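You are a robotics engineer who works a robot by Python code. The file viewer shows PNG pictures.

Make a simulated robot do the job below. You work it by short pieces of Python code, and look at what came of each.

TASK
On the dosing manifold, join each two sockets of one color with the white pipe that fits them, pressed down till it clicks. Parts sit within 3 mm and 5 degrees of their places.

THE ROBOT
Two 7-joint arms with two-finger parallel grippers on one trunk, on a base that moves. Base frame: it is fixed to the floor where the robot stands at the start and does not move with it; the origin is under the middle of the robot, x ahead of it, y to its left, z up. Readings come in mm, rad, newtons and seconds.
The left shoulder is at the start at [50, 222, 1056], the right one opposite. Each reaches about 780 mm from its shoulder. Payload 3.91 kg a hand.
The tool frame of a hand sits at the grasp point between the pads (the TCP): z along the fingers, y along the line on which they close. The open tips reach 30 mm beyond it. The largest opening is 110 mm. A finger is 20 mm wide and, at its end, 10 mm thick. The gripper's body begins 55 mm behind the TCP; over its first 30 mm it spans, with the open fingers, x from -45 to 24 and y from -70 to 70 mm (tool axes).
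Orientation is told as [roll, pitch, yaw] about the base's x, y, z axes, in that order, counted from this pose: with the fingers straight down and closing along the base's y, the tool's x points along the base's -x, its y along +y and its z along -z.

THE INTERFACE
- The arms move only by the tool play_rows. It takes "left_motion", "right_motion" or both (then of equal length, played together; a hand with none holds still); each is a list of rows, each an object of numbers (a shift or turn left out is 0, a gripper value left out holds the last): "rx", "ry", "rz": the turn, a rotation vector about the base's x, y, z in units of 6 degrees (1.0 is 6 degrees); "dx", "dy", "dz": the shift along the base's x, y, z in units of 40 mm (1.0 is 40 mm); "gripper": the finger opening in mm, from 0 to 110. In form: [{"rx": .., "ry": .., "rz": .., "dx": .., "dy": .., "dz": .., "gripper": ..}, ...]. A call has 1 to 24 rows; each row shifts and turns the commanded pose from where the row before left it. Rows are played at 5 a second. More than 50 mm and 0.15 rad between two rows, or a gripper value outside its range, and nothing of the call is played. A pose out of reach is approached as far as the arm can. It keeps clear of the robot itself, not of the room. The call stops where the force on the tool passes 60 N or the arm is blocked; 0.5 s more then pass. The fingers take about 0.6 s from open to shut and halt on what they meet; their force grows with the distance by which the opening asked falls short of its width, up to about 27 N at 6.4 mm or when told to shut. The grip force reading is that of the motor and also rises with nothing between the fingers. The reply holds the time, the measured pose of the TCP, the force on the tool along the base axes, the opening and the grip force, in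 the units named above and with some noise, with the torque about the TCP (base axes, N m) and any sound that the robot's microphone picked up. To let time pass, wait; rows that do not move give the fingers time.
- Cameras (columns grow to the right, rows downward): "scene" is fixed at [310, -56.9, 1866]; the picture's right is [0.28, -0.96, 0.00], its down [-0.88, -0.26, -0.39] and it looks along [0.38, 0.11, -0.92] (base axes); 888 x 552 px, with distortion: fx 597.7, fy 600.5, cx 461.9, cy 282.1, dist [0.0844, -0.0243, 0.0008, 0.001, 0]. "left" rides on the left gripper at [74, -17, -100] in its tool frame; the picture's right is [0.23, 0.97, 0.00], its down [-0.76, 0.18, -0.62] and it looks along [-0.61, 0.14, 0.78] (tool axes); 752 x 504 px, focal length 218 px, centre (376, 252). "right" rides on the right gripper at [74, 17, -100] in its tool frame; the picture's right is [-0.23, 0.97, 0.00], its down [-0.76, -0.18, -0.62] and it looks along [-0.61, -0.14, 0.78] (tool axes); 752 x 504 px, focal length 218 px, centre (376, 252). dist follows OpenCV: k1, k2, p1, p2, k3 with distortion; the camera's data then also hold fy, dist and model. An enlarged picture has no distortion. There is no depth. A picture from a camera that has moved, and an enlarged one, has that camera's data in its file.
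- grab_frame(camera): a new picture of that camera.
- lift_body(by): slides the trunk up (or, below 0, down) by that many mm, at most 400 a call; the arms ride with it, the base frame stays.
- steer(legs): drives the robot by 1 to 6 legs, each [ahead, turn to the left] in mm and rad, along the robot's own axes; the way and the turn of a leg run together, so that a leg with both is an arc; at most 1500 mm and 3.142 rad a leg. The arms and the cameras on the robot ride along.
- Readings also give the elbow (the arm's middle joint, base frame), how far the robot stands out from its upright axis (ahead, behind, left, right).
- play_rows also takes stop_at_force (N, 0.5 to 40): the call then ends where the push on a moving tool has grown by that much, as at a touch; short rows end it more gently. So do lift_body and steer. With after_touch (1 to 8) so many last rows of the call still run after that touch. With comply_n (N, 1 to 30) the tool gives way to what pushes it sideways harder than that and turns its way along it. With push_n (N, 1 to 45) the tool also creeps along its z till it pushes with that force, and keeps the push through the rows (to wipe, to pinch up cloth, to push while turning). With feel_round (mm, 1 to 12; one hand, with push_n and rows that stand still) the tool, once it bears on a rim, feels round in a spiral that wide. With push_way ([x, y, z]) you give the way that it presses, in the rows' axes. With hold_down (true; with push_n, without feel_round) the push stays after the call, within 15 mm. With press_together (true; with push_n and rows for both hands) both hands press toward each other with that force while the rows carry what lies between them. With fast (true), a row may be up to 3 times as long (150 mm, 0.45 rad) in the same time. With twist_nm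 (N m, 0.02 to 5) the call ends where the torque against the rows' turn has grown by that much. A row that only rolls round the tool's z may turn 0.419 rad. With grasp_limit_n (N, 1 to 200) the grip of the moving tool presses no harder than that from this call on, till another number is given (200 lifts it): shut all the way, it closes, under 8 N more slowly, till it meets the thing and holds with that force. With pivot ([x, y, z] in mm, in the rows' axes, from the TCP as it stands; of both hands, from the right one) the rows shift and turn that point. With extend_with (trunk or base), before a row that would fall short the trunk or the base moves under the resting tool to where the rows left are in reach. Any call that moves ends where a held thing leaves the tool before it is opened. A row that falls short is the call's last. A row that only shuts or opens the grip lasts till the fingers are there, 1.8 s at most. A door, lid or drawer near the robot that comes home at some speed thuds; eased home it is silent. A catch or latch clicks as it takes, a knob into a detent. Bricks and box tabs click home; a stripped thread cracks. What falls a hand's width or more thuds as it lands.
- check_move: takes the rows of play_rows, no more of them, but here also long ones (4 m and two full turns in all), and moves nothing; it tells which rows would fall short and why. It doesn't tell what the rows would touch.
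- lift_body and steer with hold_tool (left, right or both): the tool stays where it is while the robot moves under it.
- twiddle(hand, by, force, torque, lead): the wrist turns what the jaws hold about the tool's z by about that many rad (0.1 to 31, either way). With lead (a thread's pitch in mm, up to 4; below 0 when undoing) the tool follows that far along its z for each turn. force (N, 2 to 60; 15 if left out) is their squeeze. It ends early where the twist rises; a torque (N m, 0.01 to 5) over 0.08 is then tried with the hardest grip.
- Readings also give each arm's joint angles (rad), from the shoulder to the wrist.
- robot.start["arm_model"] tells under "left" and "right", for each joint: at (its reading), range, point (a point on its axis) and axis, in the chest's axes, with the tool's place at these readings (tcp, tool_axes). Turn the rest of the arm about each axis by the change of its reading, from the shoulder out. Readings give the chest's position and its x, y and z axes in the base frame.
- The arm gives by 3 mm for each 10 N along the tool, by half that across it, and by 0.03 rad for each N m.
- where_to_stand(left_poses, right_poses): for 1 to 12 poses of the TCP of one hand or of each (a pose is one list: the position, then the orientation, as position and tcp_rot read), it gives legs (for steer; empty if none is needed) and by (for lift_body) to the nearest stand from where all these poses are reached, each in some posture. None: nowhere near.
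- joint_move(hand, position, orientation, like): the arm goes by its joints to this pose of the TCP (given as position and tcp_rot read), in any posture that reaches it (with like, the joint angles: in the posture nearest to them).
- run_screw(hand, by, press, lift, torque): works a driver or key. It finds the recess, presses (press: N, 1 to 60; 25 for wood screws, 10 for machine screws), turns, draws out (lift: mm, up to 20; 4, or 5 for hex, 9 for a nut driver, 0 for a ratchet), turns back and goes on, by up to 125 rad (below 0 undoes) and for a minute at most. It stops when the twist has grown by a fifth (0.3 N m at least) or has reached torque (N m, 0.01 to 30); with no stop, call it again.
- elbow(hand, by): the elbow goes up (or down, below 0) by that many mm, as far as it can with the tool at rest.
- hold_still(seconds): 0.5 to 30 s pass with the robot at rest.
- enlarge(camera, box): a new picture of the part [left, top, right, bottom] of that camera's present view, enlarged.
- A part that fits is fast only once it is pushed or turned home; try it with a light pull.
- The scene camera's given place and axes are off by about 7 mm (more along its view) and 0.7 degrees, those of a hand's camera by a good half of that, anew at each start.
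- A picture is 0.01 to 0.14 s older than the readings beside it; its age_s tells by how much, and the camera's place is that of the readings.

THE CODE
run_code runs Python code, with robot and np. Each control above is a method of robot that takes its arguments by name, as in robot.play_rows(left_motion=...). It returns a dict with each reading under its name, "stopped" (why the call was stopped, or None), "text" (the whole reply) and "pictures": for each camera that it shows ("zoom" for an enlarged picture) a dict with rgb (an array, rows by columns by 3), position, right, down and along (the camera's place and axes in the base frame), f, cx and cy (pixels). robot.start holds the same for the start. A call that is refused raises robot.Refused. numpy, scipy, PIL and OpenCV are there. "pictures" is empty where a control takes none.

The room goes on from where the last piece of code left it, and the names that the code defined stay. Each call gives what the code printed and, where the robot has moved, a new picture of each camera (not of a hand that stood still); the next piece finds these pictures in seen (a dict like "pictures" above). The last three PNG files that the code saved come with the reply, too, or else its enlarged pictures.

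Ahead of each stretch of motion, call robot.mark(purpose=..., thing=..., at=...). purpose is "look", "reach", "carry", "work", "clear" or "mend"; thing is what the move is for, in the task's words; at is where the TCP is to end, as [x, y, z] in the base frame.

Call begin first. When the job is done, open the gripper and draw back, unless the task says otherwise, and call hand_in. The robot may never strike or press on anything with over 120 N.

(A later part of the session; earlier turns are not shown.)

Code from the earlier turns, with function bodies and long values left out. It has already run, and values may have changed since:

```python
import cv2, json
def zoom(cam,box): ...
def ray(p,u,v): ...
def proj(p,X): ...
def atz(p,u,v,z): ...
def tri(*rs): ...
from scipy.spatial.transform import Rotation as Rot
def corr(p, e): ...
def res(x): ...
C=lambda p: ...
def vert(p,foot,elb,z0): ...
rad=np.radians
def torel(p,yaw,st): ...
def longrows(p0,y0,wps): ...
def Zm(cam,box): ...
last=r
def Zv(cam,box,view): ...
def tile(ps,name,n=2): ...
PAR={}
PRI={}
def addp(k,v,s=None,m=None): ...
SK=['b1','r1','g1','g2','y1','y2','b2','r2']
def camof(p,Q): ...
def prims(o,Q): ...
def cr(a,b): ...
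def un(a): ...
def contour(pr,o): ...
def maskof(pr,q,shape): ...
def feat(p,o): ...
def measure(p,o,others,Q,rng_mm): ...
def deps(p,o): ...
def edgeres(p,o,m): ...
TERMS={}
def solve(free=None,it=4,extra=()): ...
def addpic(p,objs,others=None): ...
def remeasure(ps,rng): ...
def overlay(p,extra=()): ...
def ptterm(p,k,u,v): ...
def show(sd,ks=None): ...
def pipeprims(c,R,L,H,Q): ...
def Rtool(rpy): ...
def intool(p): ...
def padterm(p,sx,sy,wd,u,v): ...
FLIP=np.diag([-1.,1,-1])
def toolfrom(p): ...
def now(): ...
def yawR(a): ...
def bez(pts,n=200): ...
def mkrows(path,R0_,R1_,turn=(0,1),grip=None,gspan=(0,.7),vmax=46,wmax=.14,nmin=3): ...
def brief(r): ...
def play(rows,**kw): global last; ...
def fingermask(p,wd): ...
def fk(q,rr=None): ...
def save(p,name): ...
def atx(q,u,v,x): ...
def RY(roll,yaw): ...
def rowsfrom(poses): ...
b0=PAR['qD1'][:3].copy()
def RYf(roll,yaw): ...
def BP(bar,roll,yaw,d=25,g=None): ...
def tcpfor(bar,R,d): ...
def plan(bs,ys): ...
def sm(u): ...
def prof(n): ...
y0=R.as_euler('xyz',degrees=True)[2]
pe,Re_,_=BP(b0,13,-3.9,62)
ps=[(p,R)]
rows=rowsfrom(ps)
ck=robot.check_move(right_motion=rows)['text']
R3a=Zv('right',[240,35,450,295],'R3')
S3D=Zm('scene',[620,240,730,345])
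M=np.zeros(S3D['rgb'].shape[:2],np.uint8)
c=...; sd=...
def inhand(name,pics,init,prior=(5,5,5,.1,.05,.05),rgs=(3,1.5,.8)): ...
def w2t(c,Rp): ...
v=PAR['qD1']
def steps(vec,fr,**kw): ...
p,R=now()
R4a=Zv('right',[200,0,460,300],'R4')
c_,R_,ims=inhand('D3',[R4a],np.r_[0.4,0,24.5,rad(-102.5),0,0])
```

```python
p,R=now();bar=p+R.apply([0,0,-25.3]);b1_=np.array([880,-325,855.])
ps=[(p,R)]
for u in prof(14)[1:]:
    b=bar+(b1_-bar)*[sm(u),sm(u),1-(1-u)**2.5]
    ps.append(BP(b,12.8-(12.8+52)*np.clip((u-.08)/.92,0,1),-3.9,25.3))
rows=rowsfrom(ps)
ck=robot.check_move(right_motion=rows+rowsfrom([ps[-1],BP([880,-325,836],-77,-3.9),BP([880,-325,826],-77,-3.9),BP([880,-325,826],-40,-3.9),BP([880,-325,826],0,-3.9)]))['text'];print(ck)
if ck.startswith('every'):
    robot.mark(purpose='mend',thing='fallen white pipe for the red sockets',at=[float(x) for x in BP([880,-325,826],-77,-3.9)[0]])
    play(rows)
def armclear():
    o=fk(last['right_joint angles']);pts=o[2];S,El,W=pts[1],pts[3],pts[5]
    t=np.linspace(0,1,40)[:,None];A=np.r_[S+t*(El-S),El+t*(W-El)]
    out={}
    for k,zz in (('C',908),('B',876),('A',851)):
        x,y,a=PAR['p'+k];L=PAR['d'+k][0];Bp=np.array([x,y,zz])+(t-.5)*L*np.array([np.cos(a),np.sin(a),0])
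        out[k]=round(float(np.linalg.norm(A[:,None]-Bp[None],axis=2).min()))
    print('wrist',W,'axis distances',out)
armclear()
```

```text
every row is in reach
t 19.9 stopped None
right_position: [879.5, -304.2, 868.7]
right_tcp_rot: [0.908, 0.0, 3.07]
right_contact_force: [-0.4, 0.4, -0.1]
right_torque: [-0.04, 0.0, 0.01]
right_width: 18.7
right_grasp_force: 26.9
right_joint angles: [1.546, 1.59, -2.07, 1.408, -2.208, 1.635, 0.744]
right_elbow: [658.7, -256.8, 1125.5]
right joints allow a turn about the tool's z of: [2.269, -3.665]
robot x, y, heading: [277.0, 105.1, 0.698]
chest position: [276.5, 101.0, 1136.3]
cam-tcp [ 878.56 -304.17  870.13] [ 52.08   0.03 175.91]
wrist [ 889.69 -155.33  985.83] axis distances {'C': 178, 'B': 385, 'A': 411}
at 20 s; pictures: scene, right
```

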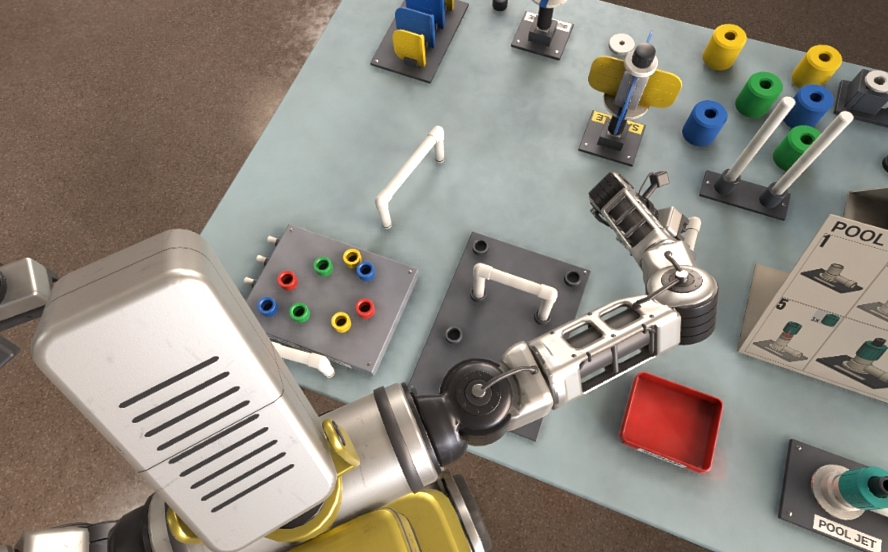

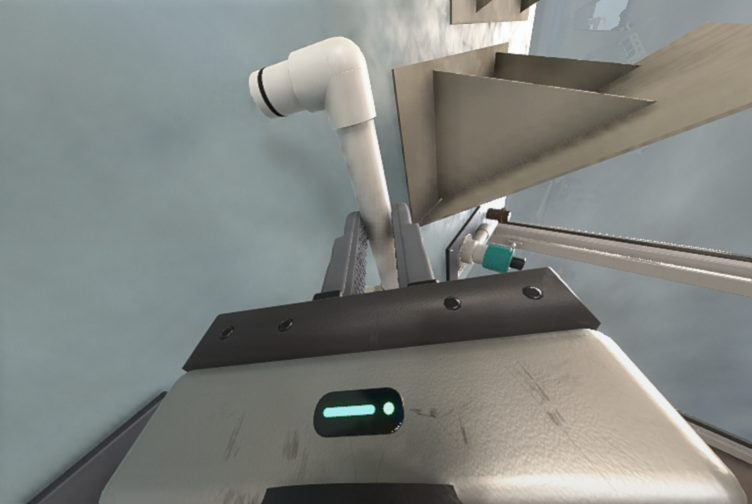

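```python
p,R=now();bar=p+R.apply([0,0,-25.3]);b1_=np.array([880,-325,837.])
ps=[(p,R)]
for u in prof(7)[1:]: ps.append(BP(bar+(b1_-bar)*u*u,-52-25*u,-3.9,25.3))
play(rowsfrom(ps));armclear()
if not last['stopped']:
    play(steps([0,0,-14],[3,3,2,1,1,1,1,1,1]),stop_at_force=2.5)
    p,R=now();print('bar',p+R.apply([0,0,-25.3]))
    R5a=Zv('right',[200,0,460,300],'R5')
    c_,R_,ims=inhand('D4',[R5a],np.r_[0.9,0,25.3,rad(-102),0,0]);tile(ims,'a.png',1)
    save(Zm('scene',[580,160,730,330]),'b.png')
```

```text
t 21.6 stopped None
right_position: [882.1, -303.1, 841.2]
right_tcp_rot: [1.344, 0.001, 3.077]
right_contact_force: [-0.9, 0.3, -0.3]
right_torque: [-0.01, 0.02, 0.01]
right_width: 18.7
right_grasp_force: 27.2
right_joint angles: [1.293, 1.271, -2.21, 1.171, -2.231, 1.724, 0.96]
right_elbow: [712.4, -189.5, 1097.9]
right joints allow a turn about the tool's z of: [2.094, -4.014]
robot x, y, heading: [277.0, 105.1, 0.698]
chest position: [276.5, 101.1, 1136.3]
cam-tcp [ 883.45 -302.69  842.75] [ 76.9    0.07 176.29]
wrist [ 893.97 -117.95  884.03] axis distances {'C': 127, 'B': 333, 'A': 411}
t 23.8 stopped stopped in row 8 (right hand): the force on the tool changed by as much as was asked; the commanded pose now lies on the row's line, as far along as the tool got
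right_position: [883.0, -302.1, 831.3]
right_tcp_rot: [1.342, 0.001, 3.077]
right_contact_force: [-0.3, -0.9, 1.0]
right_torque: [-0.03, -0.02, 0.04]
right_width: 18.7
right_grasp_force: 26.9
right_joint angles: [1.251, 1.237, -2.208, 1.127, -2.204, 1.696, 0.972]
right_elbow: [716.1, -180.0, 1089.6]
right joints allow a turn about the tool's z of: [2.094, -4.014]
robot x, y, heading: [277.0, 105.1, 0.698]
chest position: [276.4, 101.1, 1136.3]
stopped in row 8 (right hand): the force on the tool changed by as much as was asked; the commanded pose now lies on the row's line, as far along as the tool got
cam-tcp [ 883.23 -301.84  831.17] [ 76.97   0.06 176.22]
bar [ 881.61 -326.44  825.47]
in tool [ 0.91  0.25 25.27] [-101.56    0.13   -0.17] sd [0.11 0.21 1.77] [1.45 1.25 0.18] 0.06
at 24 s; pictures: scene, right, a.png, b.png
```

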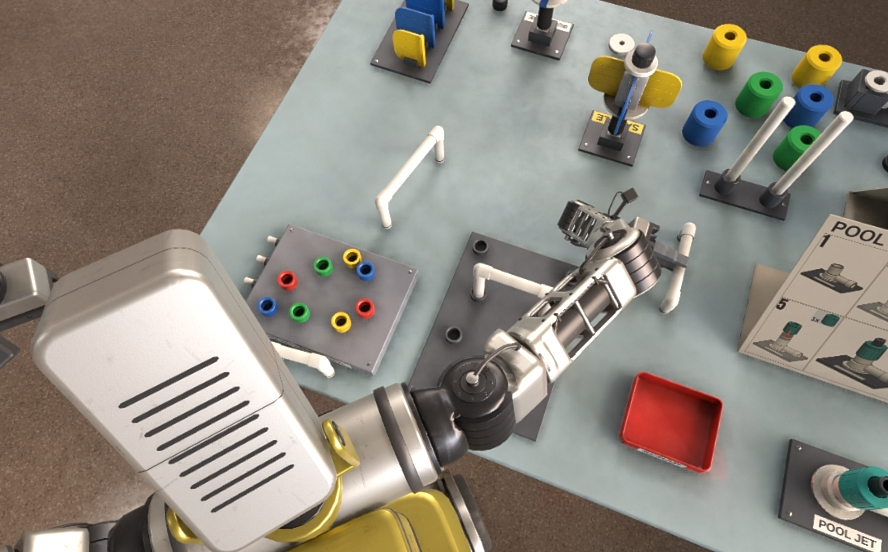

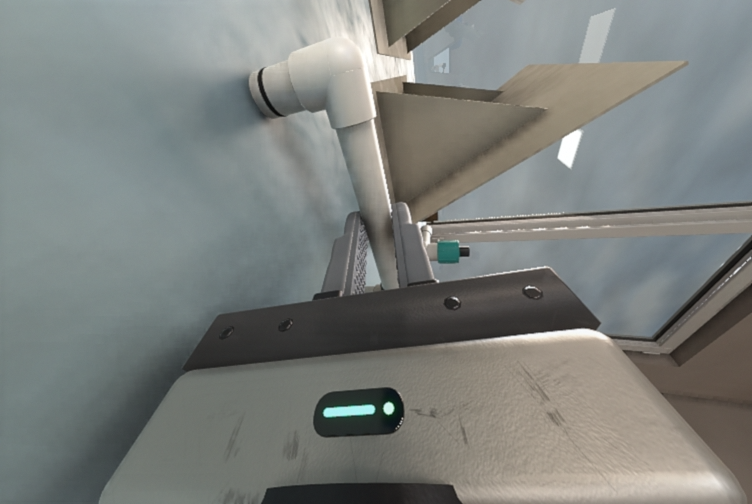

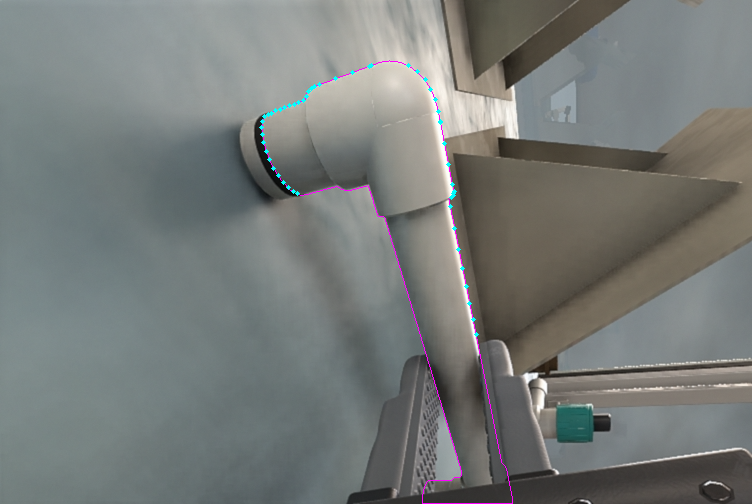

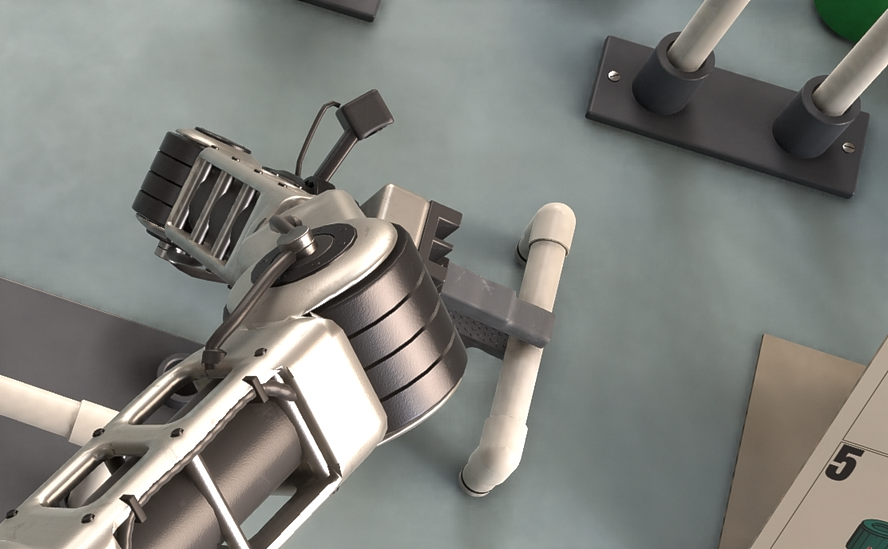

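```python
p,R=now();bar=p+R.apply([0,0,-25.3])
ps=[(p,R),(p,R,26),(p,R,36),(p,R,44)]
for u in prof(16)[1:]: ps.append(BP(bar,-77*(1-u),-3.8,25.3,56 if u>.25 else 44))
rows=rowsfrom(ps);ck=robot.check_move(right_motion=rows)['text'];print(ck)
if ck.startswith('every'):
    robot.mark(purpose='mend',thing='white pipe for the red sockets',at=[882,-326,838])
    play(rows)
    R6a=Zv('right',[200,0,460,300],'R6')
    c_,R_,ims=inhand('D5',[R6a],w2t(bar,yawR(-3.8)),rgs=(5,3,1.5,.8));tile(ims,'a.png',1)
```

```text
every row is in reach
t 28.4 stopped None
right_position: [880.7, -327.7, 850.5]
right_tcp_rot: [0.002, -0.003, 3.079]
right_contact_force: [0.0, 0.7, -0.4]
right_torque: [0.0, 0.0, 0.0]
right_width: 55.9
right_grasp_force: 0.0
right_joint angles: [1.672, 1.817, -1.991, 1.089, -1.442, 1.278, 0.021]
right_elbow: [604.5, -294.9, 1122.0]
right joints allow a turn about the tool's z of: [2.967, -2.967]
robot x, y, heading: [277.0, 105.1, 0.698]
chest position: [276.5, 101.1, 1136.0]
cam-tcp [ 881.38 -326.    851.21] [  0.02  -0.09 176.39]
in tool [ 0.9  -1.16 26.55] [-180.04   -0.06    0.12] sd [0.12 0.11 0.48] [0.4  0.34 0.08] 0.05
at 28 s; pictures: scene, right, a.png
```

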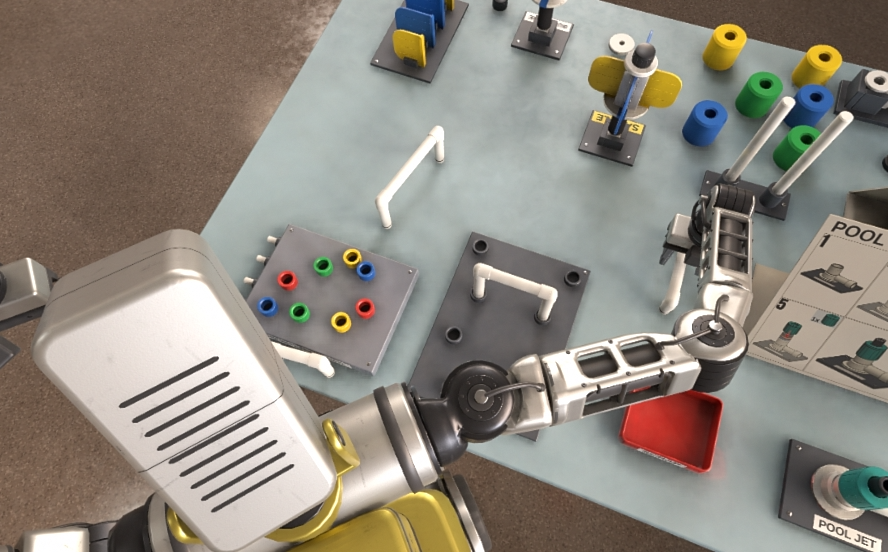

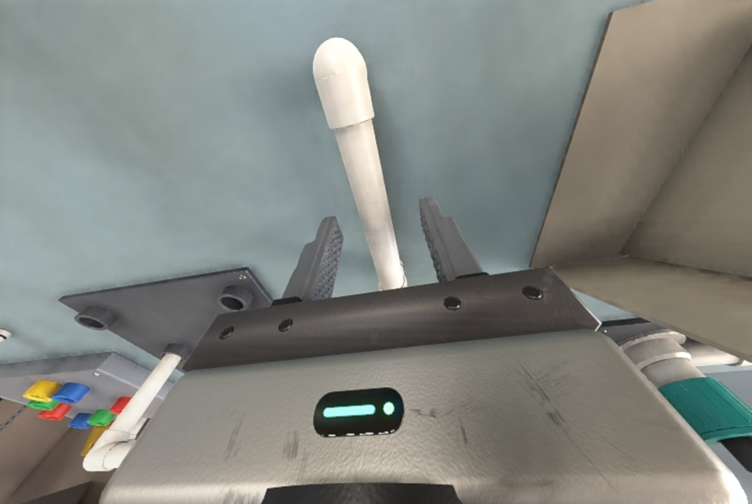

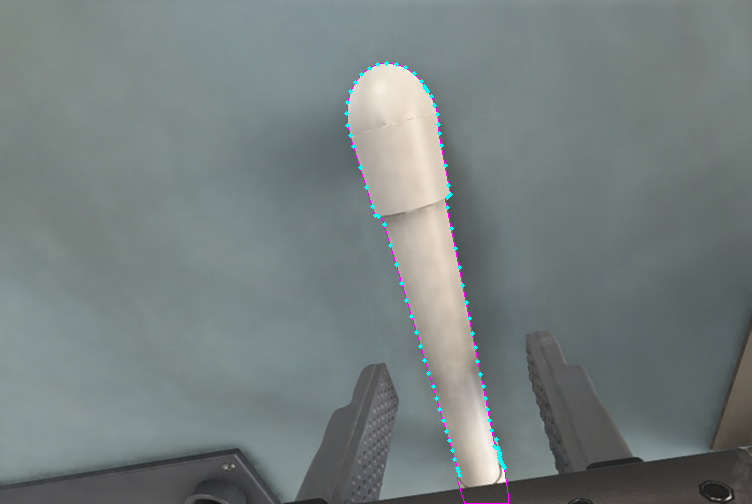

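```python
def t2w(v):
    p,R=now();return R.apply(FLIP@np.array(v,float))
robot.mark(purpose='reach',thing='white pipe for the red sockets',at=[882,-325,837])
play(steps(t2w([0.9,-1.16,14]),[1,1.5,1],gripper=34)+[dict(gripper=26),dict(gripper=0)])
R7a=Zv('right',[200,0,460,300],'R7')
cD,RD,ims=inhand('D6',[R7a],np.r_[0,0,12.5,np.pi,0,0],prior=(5,5,5,.02,.02,.02));tile(ims,'a.png',1)
def target(c):
    a,b=PAR[c+'1'],PAR[c+'2'];d=b-a;return (a+b)/2,np.degrees(np.arctan2(d[1],d[0]))
m,ya=target('r');print(m,ya)
p,R=now();tg=np.r_[m,831.3+45+12.5+25]
path=bez([p,p+[0,0,190],[850,-20,1000],tg+[0,0,130],tg])
rows,X,a=mkrows(path,R,yawR(ya),turn=(.1,.88),vmax=38);print(len(rows),np.c_[X,a*89].round())
print(robot.check_move(right_motion=rows[:24])['text'])
```

```text
t 31.0 stopped None
right_position: [884.1, -323.4, 835.9]
right_tcp_rot: [0.002, -0.003, 3.079]
right_contact_force: [-0.1, 0.1, 0.1]
right_mean force: [-0.13, 0.01, -0.12]
right_torque: [-0.01, 0.02, -0.01]
right_width: 18.9
right_grasp_force: 27.1
right_joint angles: [1.665, 1.785, -2.061, 1.059, -1.388, 1.218, 0.01]
right_elbow: [614.4, -288.1, 1126.1]
right joints allow a turn about the tool's z of: [2.967, -2.967]
robot x, y, heading: [277.0, 105.1, 0.698]
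chest position: [276.5, 101.1, 1136.0]
cam-tcp [ 882.72 -323.91  837.22] [  0.06  -0.18 176.35]
in tool [-0.28  0.01 11.91] [179.69   0.11   0.19] sd [0.09 0.22 0.94] [0.48 0.65 0.17] 0.04
[640.52 302.24] -94.73790118587453
23 [[ 883. -324.  837.    0.]
 [ 883. -323.  851.    0.]
 [ 882. -317.  879.    0.]
 [ 879. -300.  911.    0.]
 [ 874. -273.  937.    5.]
 [ 867. -242.  955.   11.]
 [ 859. -209.  969.   16.]
 [ 849. -175.  979.   22.]
 [ 839. -140.  987.   27.]
 [ 828. -105.  993.   32.]
 [ 816.  -71.  997.   38.]
 [ 803.  -36. 1001.   43.]
 [ 790.   -2. 1003.   48.]
 [ 776.   33. 1004.   54.]
 [ 762.   67. 1004.   59.]
 [ 747.  100. 1003.   64.]
 [ 731.  134. 1001.   70.]
 [ 715.  167.  998.   75.]
 [ 699.  200.  992.   80.]
 [ 682.  231.  984.   86.]
 [ 665.  262.  972.   89.]
 [ 649.  288.  952.   89.]
 [ 642.  301.  928.   89.]
 [ 641.  302.  914.   89.]]
every row is in reach
at 31 s; pictures: scene, right, a.png
```

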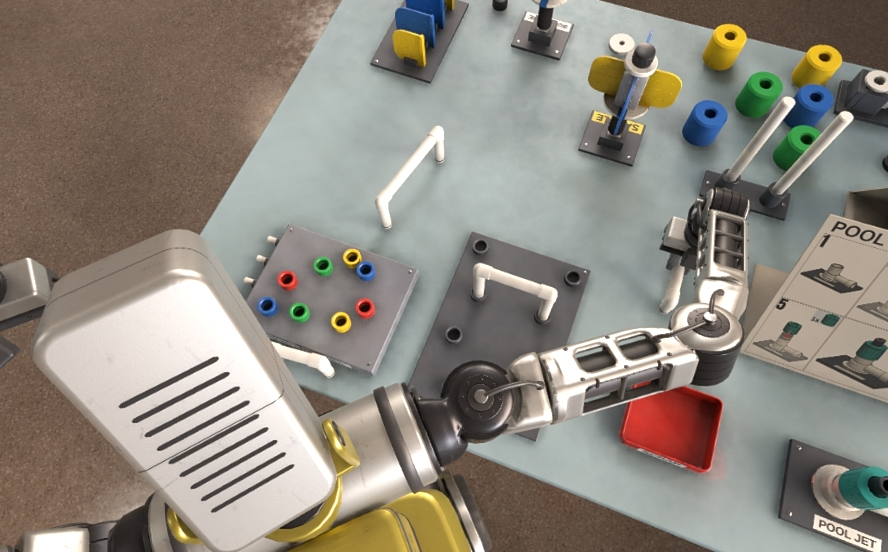

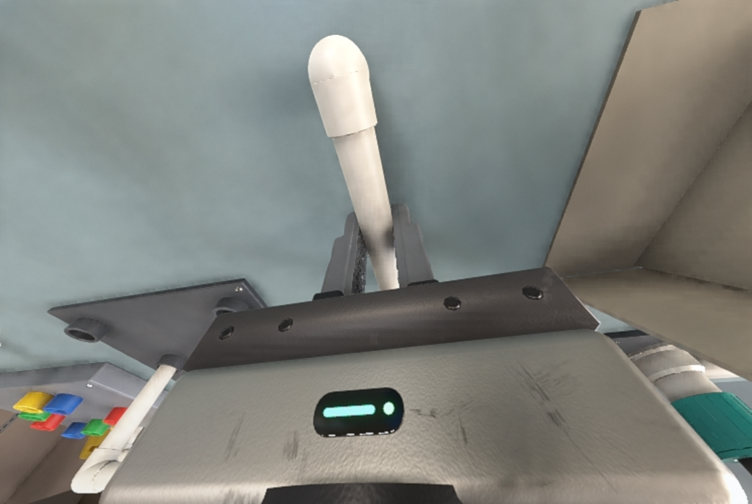

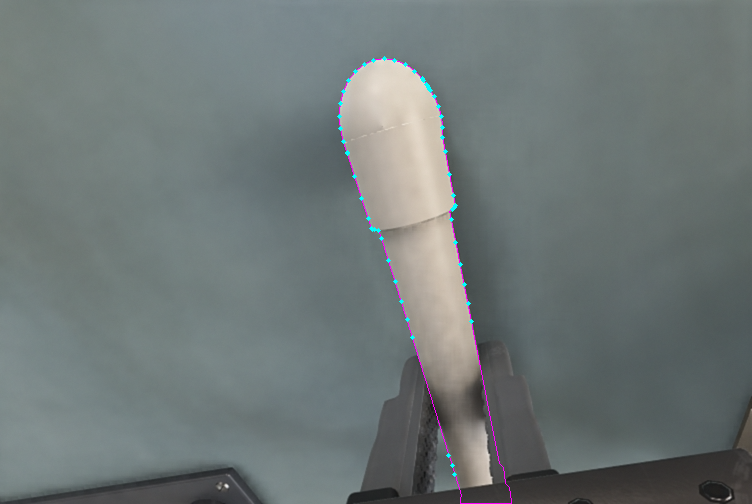

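```python
tg=np.r_[m,831.3+45+12+15]
for mid in ([940,0,1030],[920,0,1010],[900,0,990]):
    path=bez([p,p+[0,0,190],mid,tg+[0,0,150],tg])
    rows,X,a=mkrows(path,R,yawR(ya),turn=(.1,.8),vmax=38.5)
    ck=robot.check_move(right_motion=rows[:24])['text'];print(mid,len(rows),ck)
    if ck.startswith('every') and len(rows)<=24:
        print(X[6:16].round())
        robot.mark(purpose='carry',thing='white pipe for the red sockets',at=[float(m[0]),float(m[1]),869.])
        play(rows);break
```

```text
[940, 0, 1030] 23 every row is in reach
[[ 880. -204.  977.]
 [ 875. -168.  989.]
 [ 867. -132.  998.]
 [ 858.  -95. 1005.]
 [ 847.  -59. 1010.]
 [ 835.  -23. 1014.]
 [ 821.   13. 1016.]
 [ 805.   48. 1017.]
 [ 789.   83. 1016.]
 [ 771.  116. 1014.]]
t 36.0 stopped None
right_position: [641.7, 298.8, 904.4]
right_tcp_rot: [0.0, 0.001, -1.66]
right_contact_force: [0.4, -0.8, -0.6]
right_torque: [-0.03, 0.01, -0.01]
right_width: 18.9
right_grasp_force: 26.9
right_joint angles: [1.536, 0.536, -1.667, 1.85, -1.632, 1.47, 0.538]
right_elbow: [748.7, 32.9, 1123.5]
right joints allow a turn about the tool's z of: [2.443, -3.491]
robot x, y, heading: [277.0, 105.1, 0.698]
chest position: [276.4, 101.9, 1135.1]
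cam-tcp [643.73 298.68 904.34] [  0.11   0.1  -95.08]
at 36 s; pictures: scene, right
```

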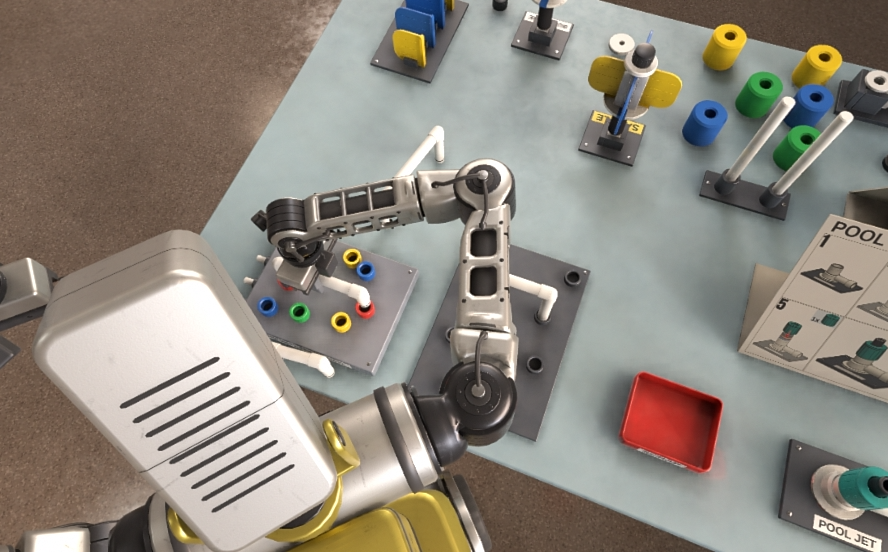

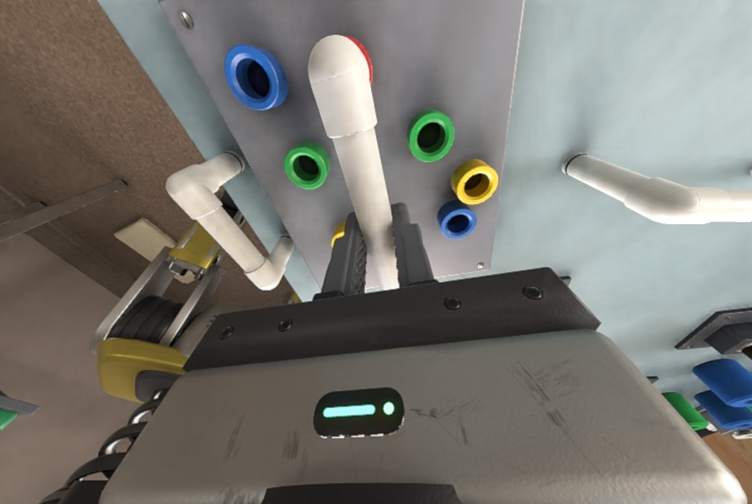

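```python
HT={'D':45,'A':70,'B':95,'C':120};COL={'D':'r','A':'g','B':'b','C':'y'}
def handmask(p,wd):
    q=camof(p,PAR) if not p.get('view') or 'V'+p['view'] in PAR else camof({k:v for k,v in p.items() if k!='view'},PAR)
    M=np.zeros(p['rgb'].shape[:2],np.uint8);t,R=now()
    bx=[[(x,s*y,z) for x in(-13,13) for y in(wd/2-2,wd/2+th) for z in zz] for s in(-1,1) for th,zz in((13,(-55,33)),(18,(-55,3)))]+[[(x,y,z) for x in(-48,30) for y in(-64,64) for z in(-52,-135)],[(x,y,z) for x in(-50,50) for y in(-50,50) for z in(-135,-235)],[(x,y,z) for x in(20,100) for y in(-5,40) for z in(-85,-150)]]
    bx=[R.apply(np.array(b,float)@FLIP)+t for b in bx]
    pts=fk(last['right_joint angles'])[2];cube=np.array([(x,y,z) for x in(-1,1) for y in(-1,1) for z in(-.5,.5)])*40
    if p['cam']=='scene': bx+=[np.r_[pts[3]+cube,pts[5]+cube],np.r_[pts[3]+cube,pts[1]+cube]]
    for b in bx:
        if ((b-q['position'])@q['along']).min()>5: cv2.fillConvexPoly(M,cv2.convexHull(np.round(proj(q,b)).astype(np.int32)),1)
    return M
NV=[10];PLACED=[]
def feet(name):
    v=PAR['q'+name];Rp=Rot.from_euler('xyz',v[3:]).as_matrix();k=name[0];L=PAR['d'+k][0]
    out=[]
    for s in(-1,1):
        f=v[:3]+s*Rp[:,0]*L/2-Rp[:,2]*HT[k];sk=min((COL[k]+'1',COL[k]+'2'),key=lambda n:np.linalg.norm(PAR[n]-f[:2]))
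        e=f-np.r_[PAR[sk],PAR['sock'][1]];print(' foot -',sk,e);out.append(e)
    return out
def fitheld(k,d,sbox=(245,235,395,340),init=None,rgs=(4,2,1)):
    NV[0]+=1;n=NV[0];name=k+str(n);p,R=now();wd=last['right_width']
    addp('q'+name,init if init is not None else np.r_[p+R.apply([0,0,-d]),R.as_euler('xyz')],[5,5,5,.05,.03,.03])
    a=Zv('right',[200,0,540,290],'R%d'%n);a['occ']=fingermask(a,wd)
    b=Zv('left',[115,40,305,185],'L%d'%n);b['occ']=handmask(b,wd)
    c=Zm('scene',list(sbox));c['occ']=handmask(c,wd)
    for x in(a,b,c):
        addpic(x,SK+[name],SK+[name]+PLACED);x['zmin']=PAR['sock'][1]+3
    PRI['V'+a['view']][1][:3]=1.0
    for rg in rgs:
        remeasure([a,b,c],rg);sd,cc=solve(free=['q'+name,'V'+a['view'],'V'+b['view']],it=4)
    print(name,round(cc,2));show(sd);feet(name)
    v=PAR['q'+name];t=w2t(v[:3],Rot.from_euler('xyz',v[3:]));print('in tool',t[:3],np.degrees(t[3:]))
    tile([overlay(a),overlay(b),overlay(c),b['rgb']],'a.png');return name
nm=fitheld('D',12)
```

```text
D11 0.13
qD11 [643.08 298.97 893.98   0.45   0.26 -95.08] [0.07 0.07 0.16 0.21 0.11 0.05]
VR11 [-1.07  0.57 -1.31 -0.06  0.04 -0.06] [0.22 0.2  0.11 0.06 0.05 0.04]
VL11 [-0.57  0.91  0.43 -0.12 -0.14  0.02] [0.37 0.38 0.37 0.04 0.04 0.03]
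 foot - r1 [ 3.41 -3.1  18.03]
 foot - r2 [ 2.45 -3.1  17.31]
in tool [ 0.21 -0.69 10.35] [-179.66   -0.16 -180.  ]
at 36 s; pictures: a.png
```

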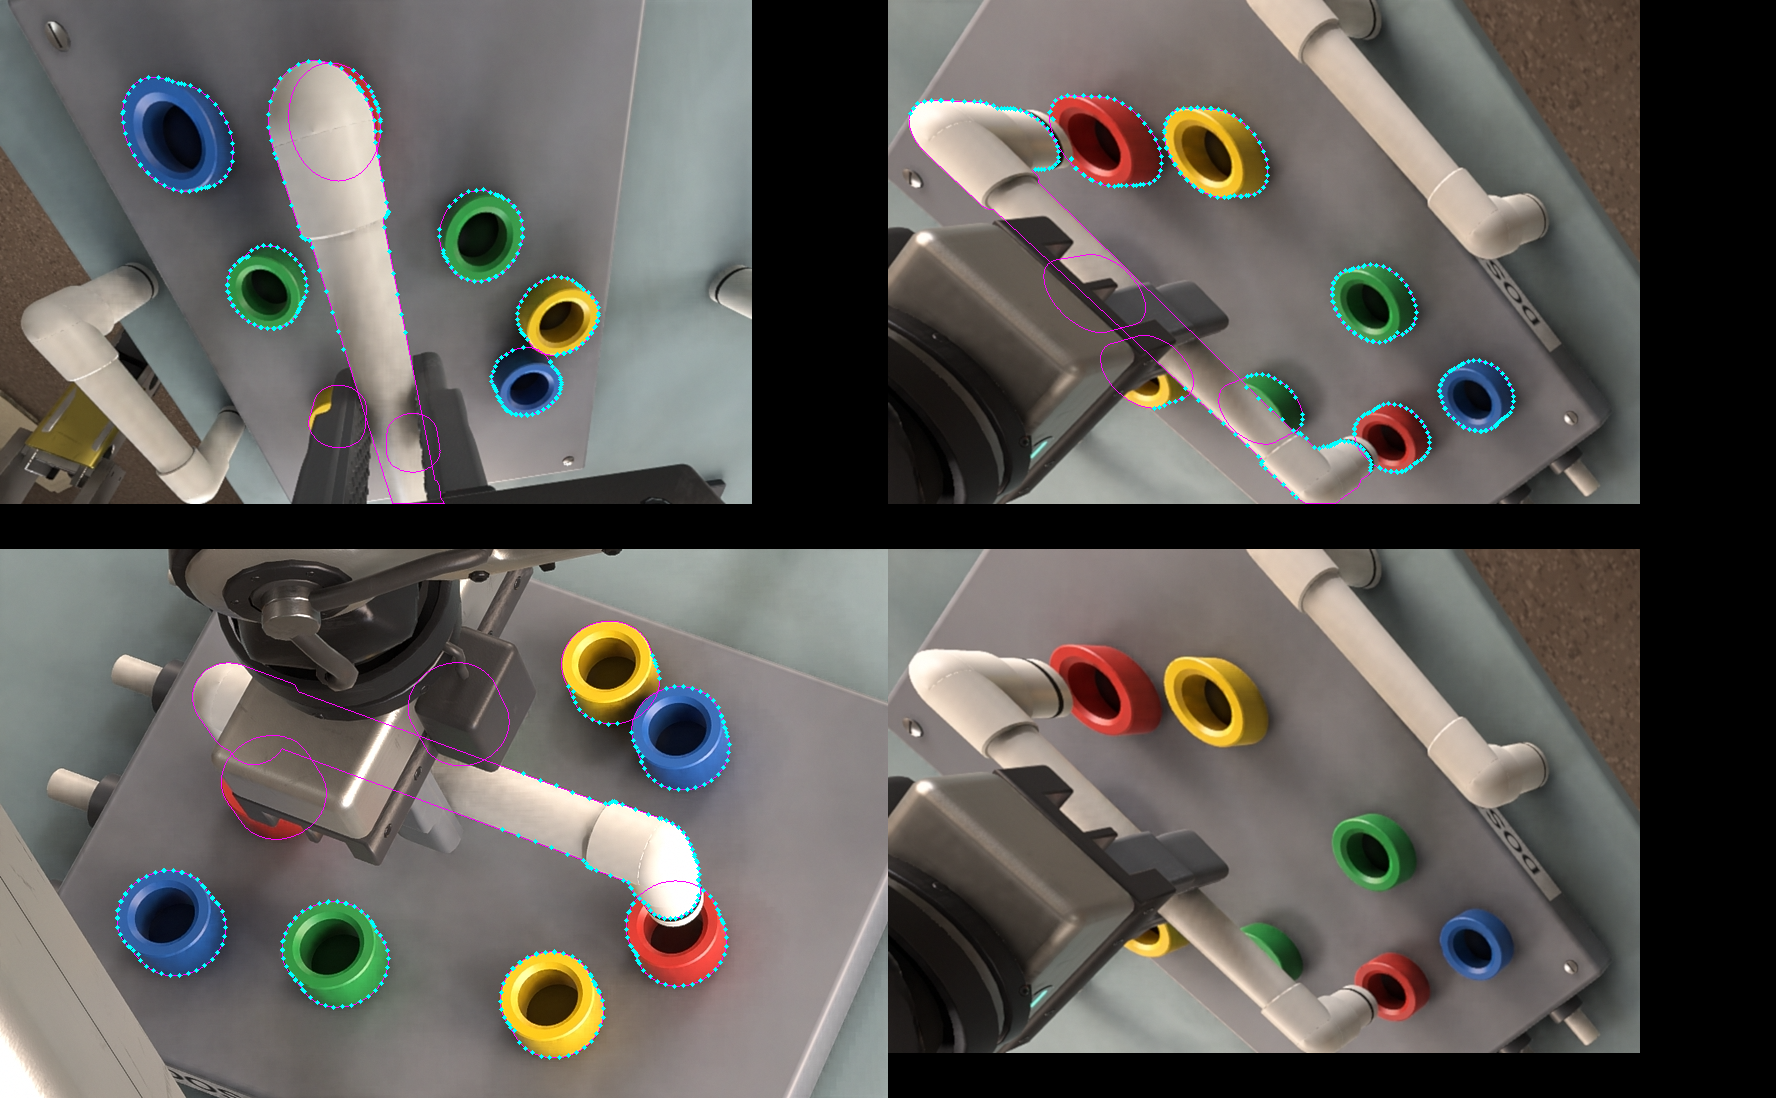

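```python
def alignrows(name,h,n=4,tilt=True):
    k=name[0];v=PAR['q'+name];Rp=Rot.from_euler('xyz',v[3:]);m,ya=target(COL[k])
    cur=np.degrees(v[5]);ya=cur+((ya-cur+90)%180-90)
    dR=yawR(ya)*Rp.inv() if tilt else yawR(ya-cur)
    p,R=now();f=v[:3]-Rp.apply([0,0,HT[k]]);ft=np.r_[m,PAR['sock'][1]+h]
    pn=ft+dR.apply(p-f);print('shift',pn-p,'turn',np.degrees(dR.as_rotvec()))
    ps=[(p,R)]
    for u in prof(n)[1:]:
        w=min(1,u*1.6);ps.append((p+(pn-p)*[w,w,u],Rot.from_rotvec(dR.as_rotvec()*w)*R))
    return rowsfrom(ps)
play(alignrows(nm,3.5))
nm=fitheld('D',10.5)
```

```text
shift [ -2.48   3.31 -14.18] turn [-0.22  0.47  0.34]
t 37.1 stopped None
right_position: [638.6, 302.7, 888.9]
right_tcp_rot: [-0.008, -0.001, -1.649]
right_contact_force: [1.1, -0.5, -1.3]
right_torque: [0.02, -0.01, -0.02]
right_width: 18.9
right_grasp_force: 27.0
right_joint angles: [1.508, 0.515, -1.681, 1.827, -1.653, 1.445, 0.529]
right_elbow: [746.5, 37.1, 1116.1]
right joints allow a turn about the tool's z of: [2.443, -3.491]
robot x, y, heading: [277.0, 105.1, 0.698]
chest position: [276.4, 101.9, 1135.0]
cam-tcp [638.4  301.44 889.85] [ -0.43  -0.17 -94.48]
D12 0.13
qD12 [639.2  302.63 878.72  -0.03   0.08 -94.52] [0.06 0.06 0.16 0.21 0.11 0.05]
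VR12 [ 0.03 -0.69 -1.61  0.07  0.07  0.02] [0.19 0.09 0.08 0.03 0.05 0.04]
VL12 [-0.76  0.77  0.49 -0.12 -0.13  0.02] [0.36 0.39 0.38 0.04 0.04 0.04]
 foot - r1 [-1.64  0.52  2.52]
 foot - r2 [-1.04  0.39  2.29]
in tool [ 1.28  0.8  11.12] [-179.6    -0.25 -179.96]
at 37 s; pictures: scene, right, a.png
```

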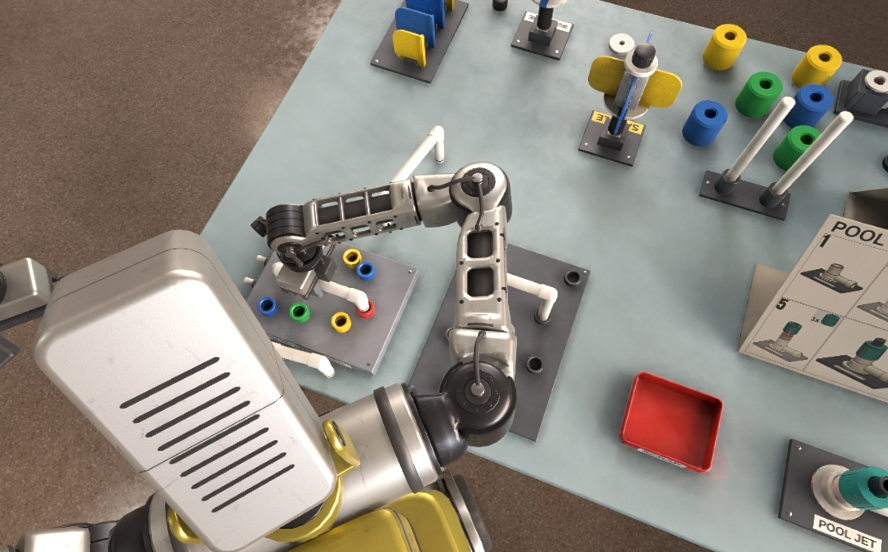

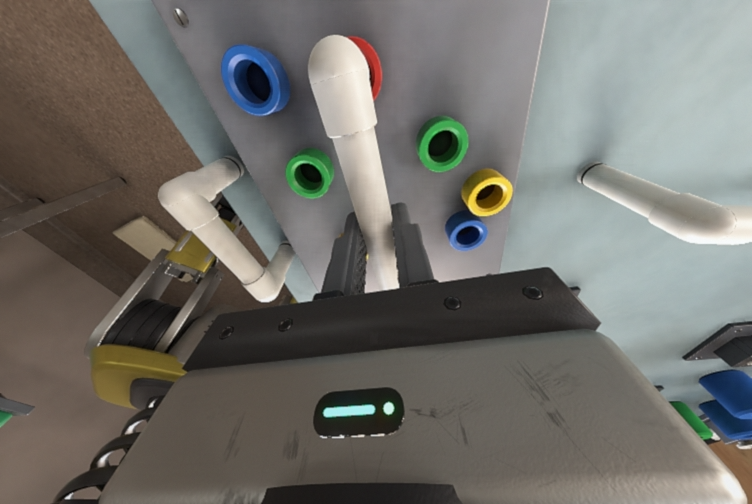

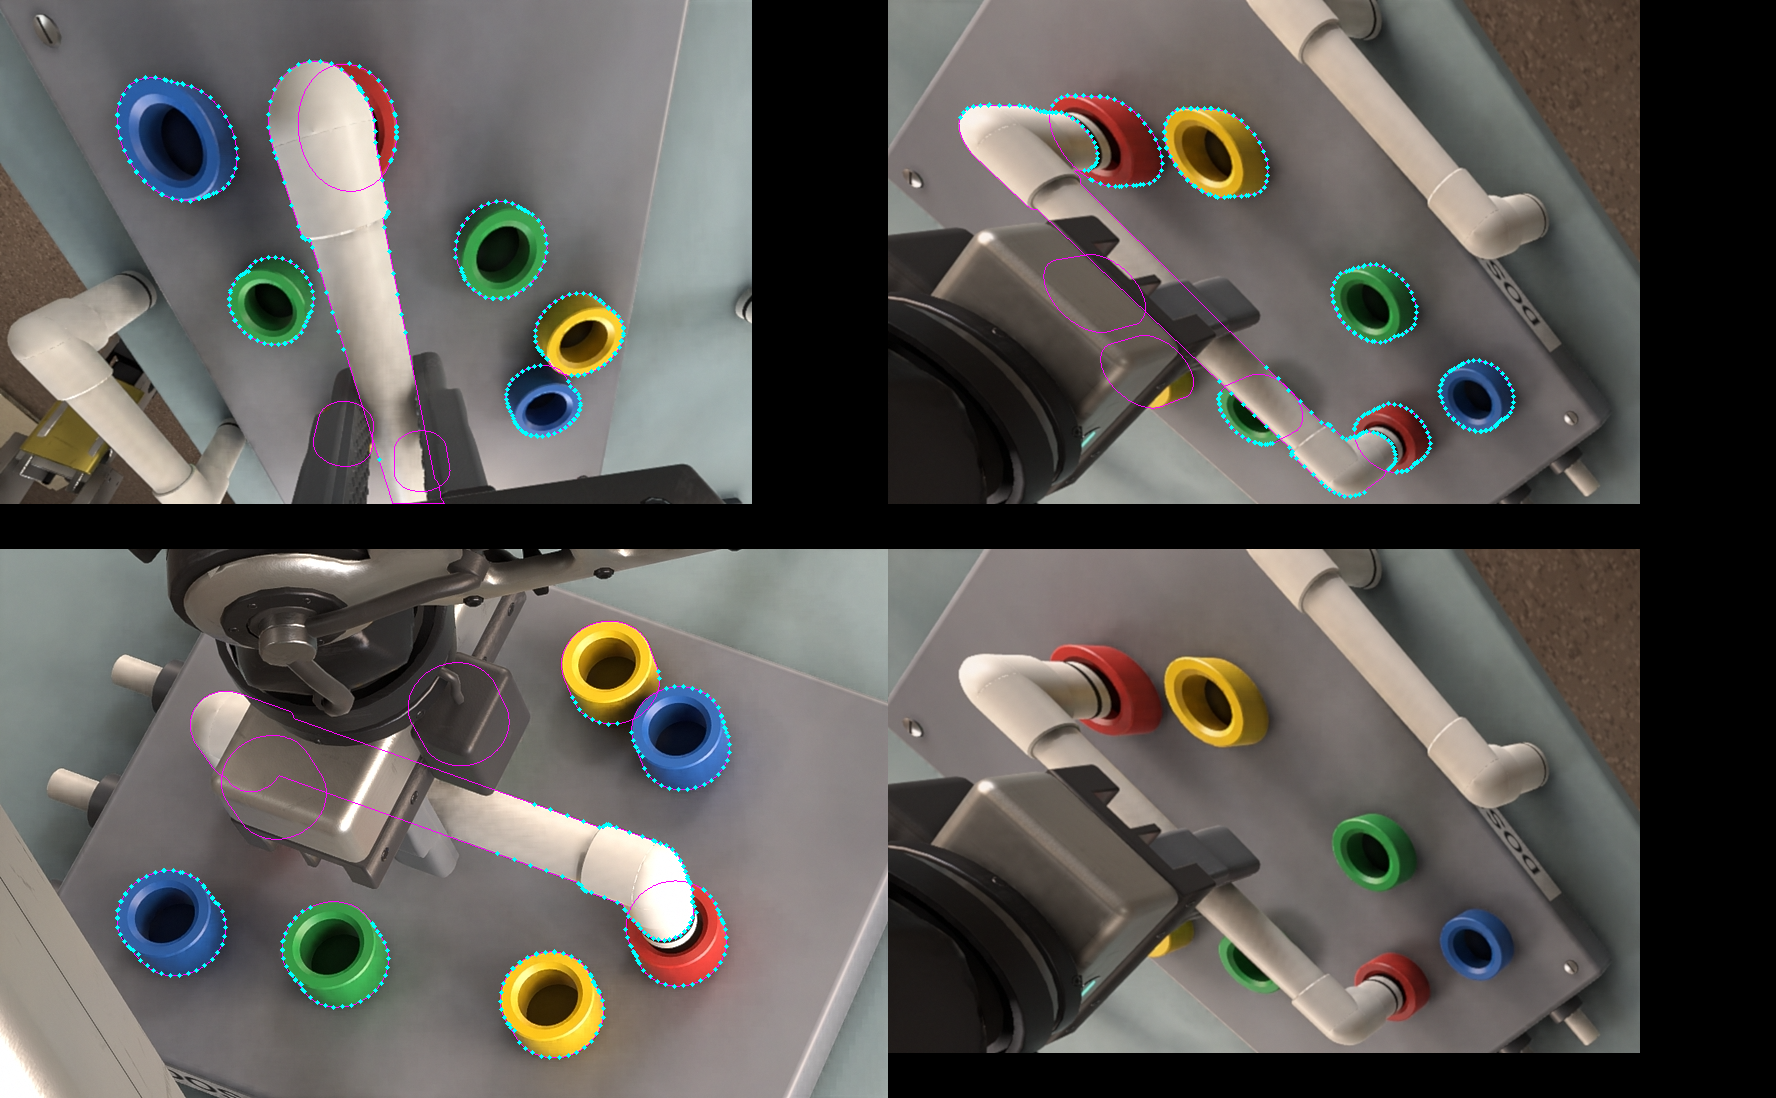

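```python
robot.mark(purpose='work',thing='white pipe in the red sockets',at=[640.5,302.2,867.])
play(steps([1.3,-.4,-2],[1])+steps([0,0,-30],[4,4,4,3,3,2,2,2,2,2,2]),stop_at_force=30)
nm=fitheld('D',10.5)
```

```text
t 39.7 stopped None
right_position: [639.1, 302.8, 866.5]
right_tcp_rot: [-0.003, -0.003, -1.653]
right_contact_force: [2.8, -6.4, 20.9]
right_torque: [-0.11, 0.02, -0.01]
right_width: 18.9
right_grasp_force: 27.0
right_joint angles: [1.463, 0.508, -1.705, 1.805, -1.702, 1.41, 0.524]
right_elbow: [745.0, 38.3, 1103.5]
right joints allow a turn about the tool's z of: [2.443, -3.491]
robot x, y, heading: [277.0, 105.1, 0.698]
chest position: [275.4, 100.3, 1135.1]
heard: snap
cam-tcp [640.07 301.39 865.8 ] [ -0.27  -0.09 -94.57]
D13 0.12
qD13 [640.44 302.23 856.06   0.1    0.06 -94.67] [0.06 0.06 0.18 0.32 0.14 0.05]
VR13 [-0.39  0.2  -2.23 -0.03  0.1   0.06] [0.15 0.11 0.07 0.04 0.04 0.03]
VL13 [-0.19 -0.64  0.55  0.08 -0.05  0.02] [0.37 0.4  0.38 0.05 0.04 0.04]
 foot - r1 [ -0.09   0.07 -20.18]
 foot - r2 [  0.09  -0.02 -20.33]
in tool [0.88 0.35 9.75] [-179.62   -0.15 -179.9 ]
at 40 s; pictures: scene, right, a.png
```

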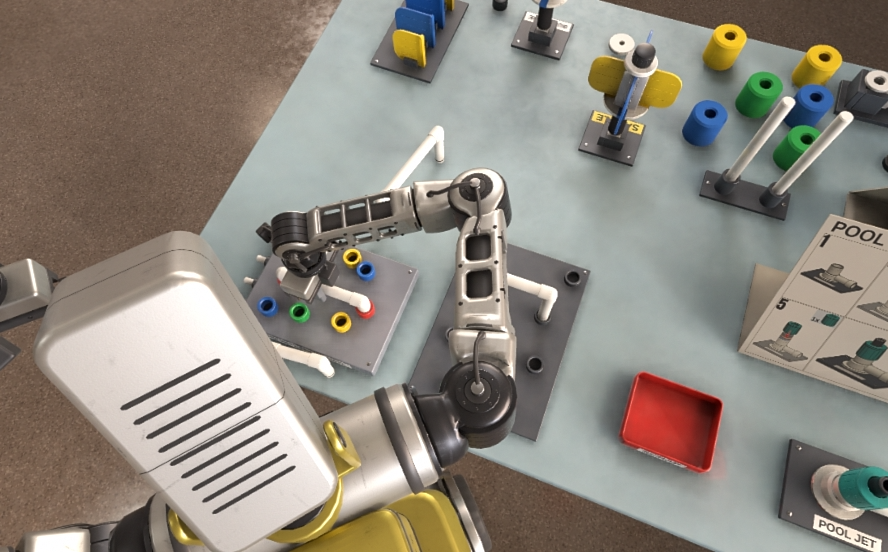

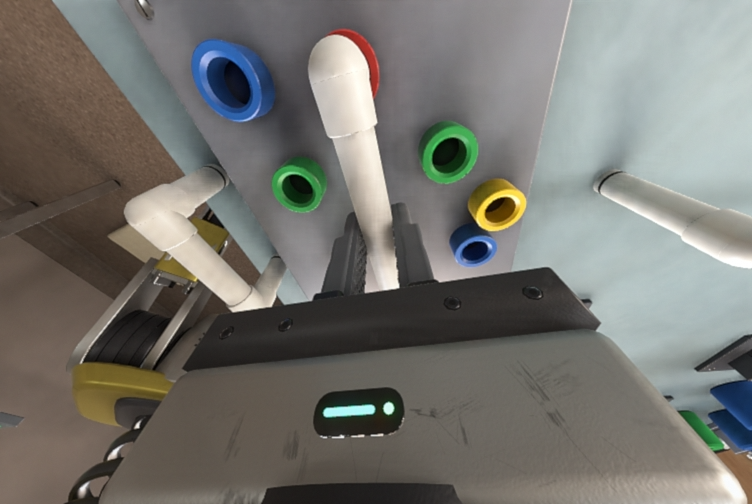

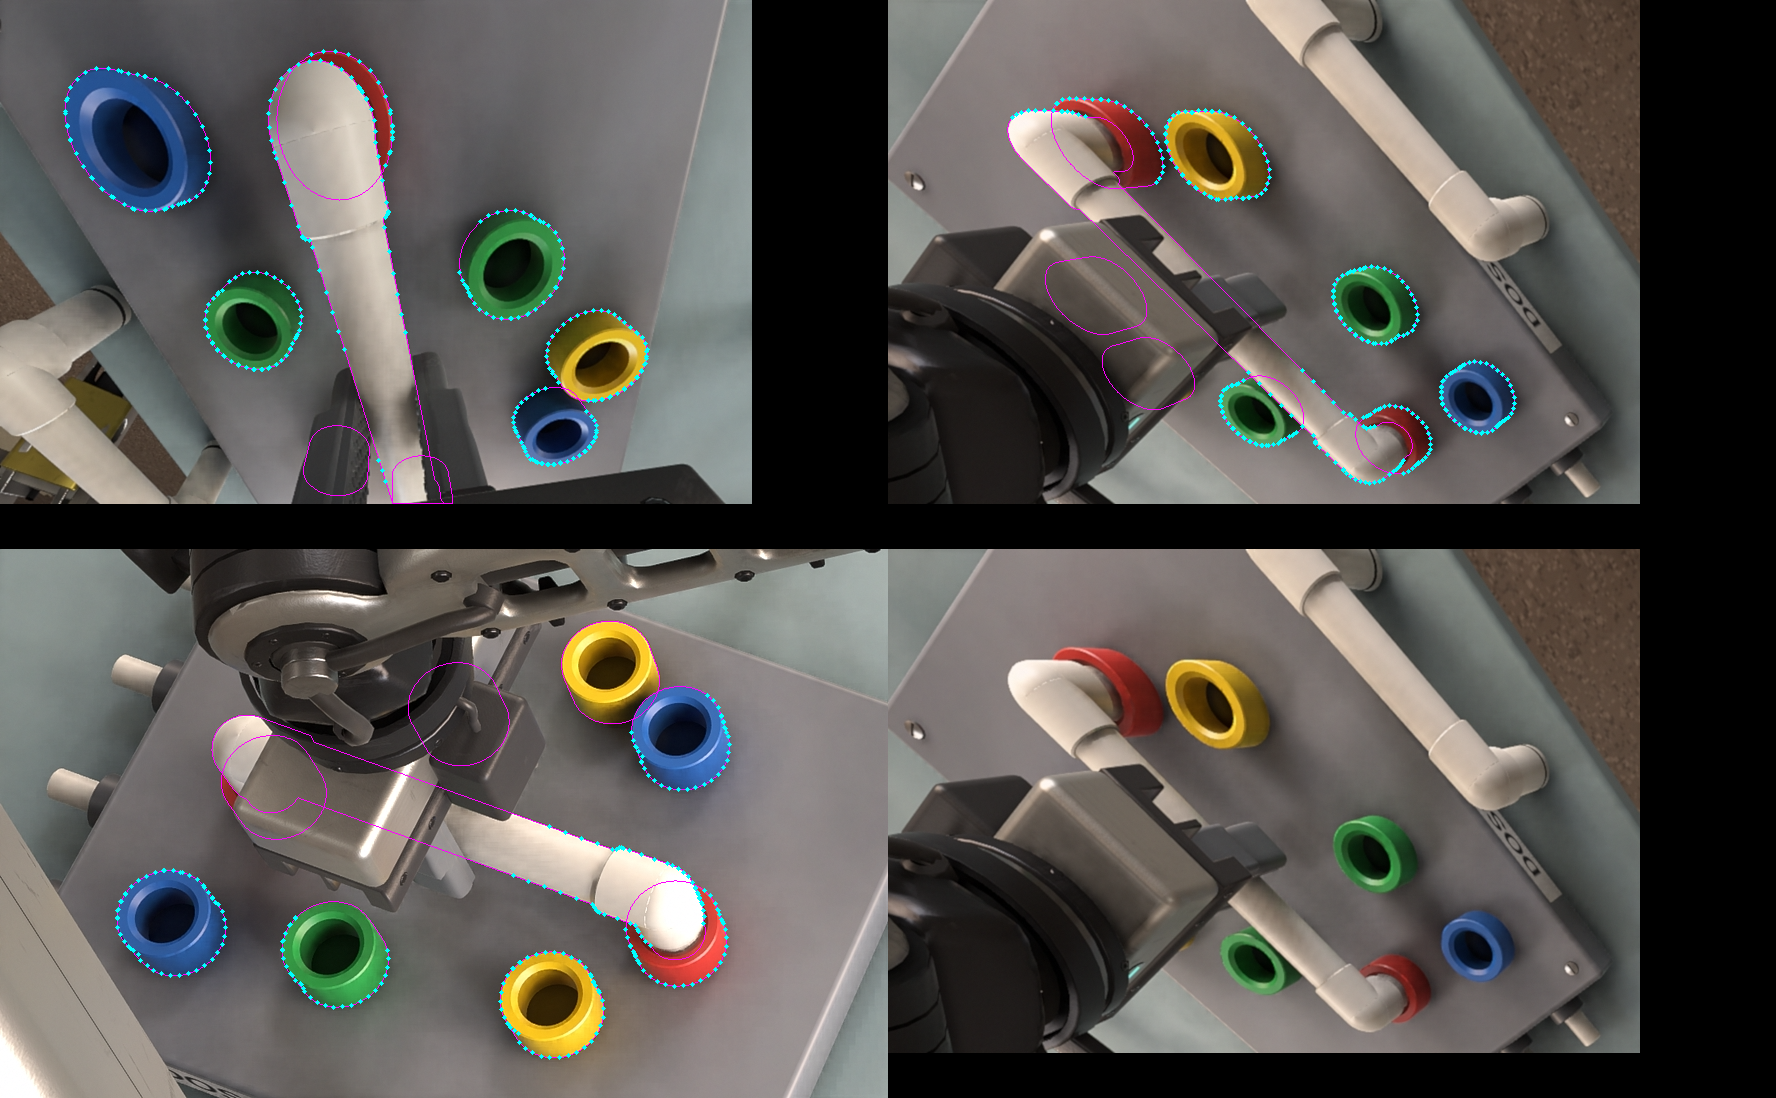

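```python
play(steps([0,0,11.5],[4,4,2,1.5])+[{'dz':0.0},{'dz':0.0}])
nm=fitheld('D',10.5)
```

```text
t 41.0 stopped None
right_position: [639.1, 302.9, 866.5]
right_tcp_rot: [-0.005, -0.003, -1.653]
right_contact_force: [1.8, -3.6, -5.7]
right_mean force: [1.25, -3.92, -4.96]
right_torque: [0.13, -0.11, -0.03]
right_width: 18.9
right_grasp_force: 27.2
right_joint angles: [1.466, 0.51, -1.705, 1.81, -1.702, 1.412, 0.527]
right_elbow: [744.1, 39.6, 1105.9]
right joints allow a turn about the tool's z of: [2.443, -3.491]
robot x, y, heading: [277.0, 105.1, 0.698]
chest position: [278.4, 101.0, 1135.0]
cam-tcp [640.07 301.33 865.87] [ -0.34  -0.13 -94.56]
D14 0.12
qD14 [640.47 302.27 856.02   0.06  -0.01 -94.66] [0.06 0.06 0.17 0.32 0.14 0.05]
VR14 [-0.35  0.11 -2.23 -0.02  0.1   0.06] [0.16 0.12 0.07 0.04 0.05 0.03]
VL14 [-1.15 -0.47  0.68  0.05 -0.12 -0.06] [0.37 0.4  0.38 0.05 0.04 0.04]
 foot - r1 [ -0.11   0.07 -20.3 ]
 foot - r2 [  0.1   -0.03 -20.28]
in tool [0.98 0.38 9.85] [-179.6    -0.12 -179.9 ]
at 41 s; pictures: scene, a.png
```

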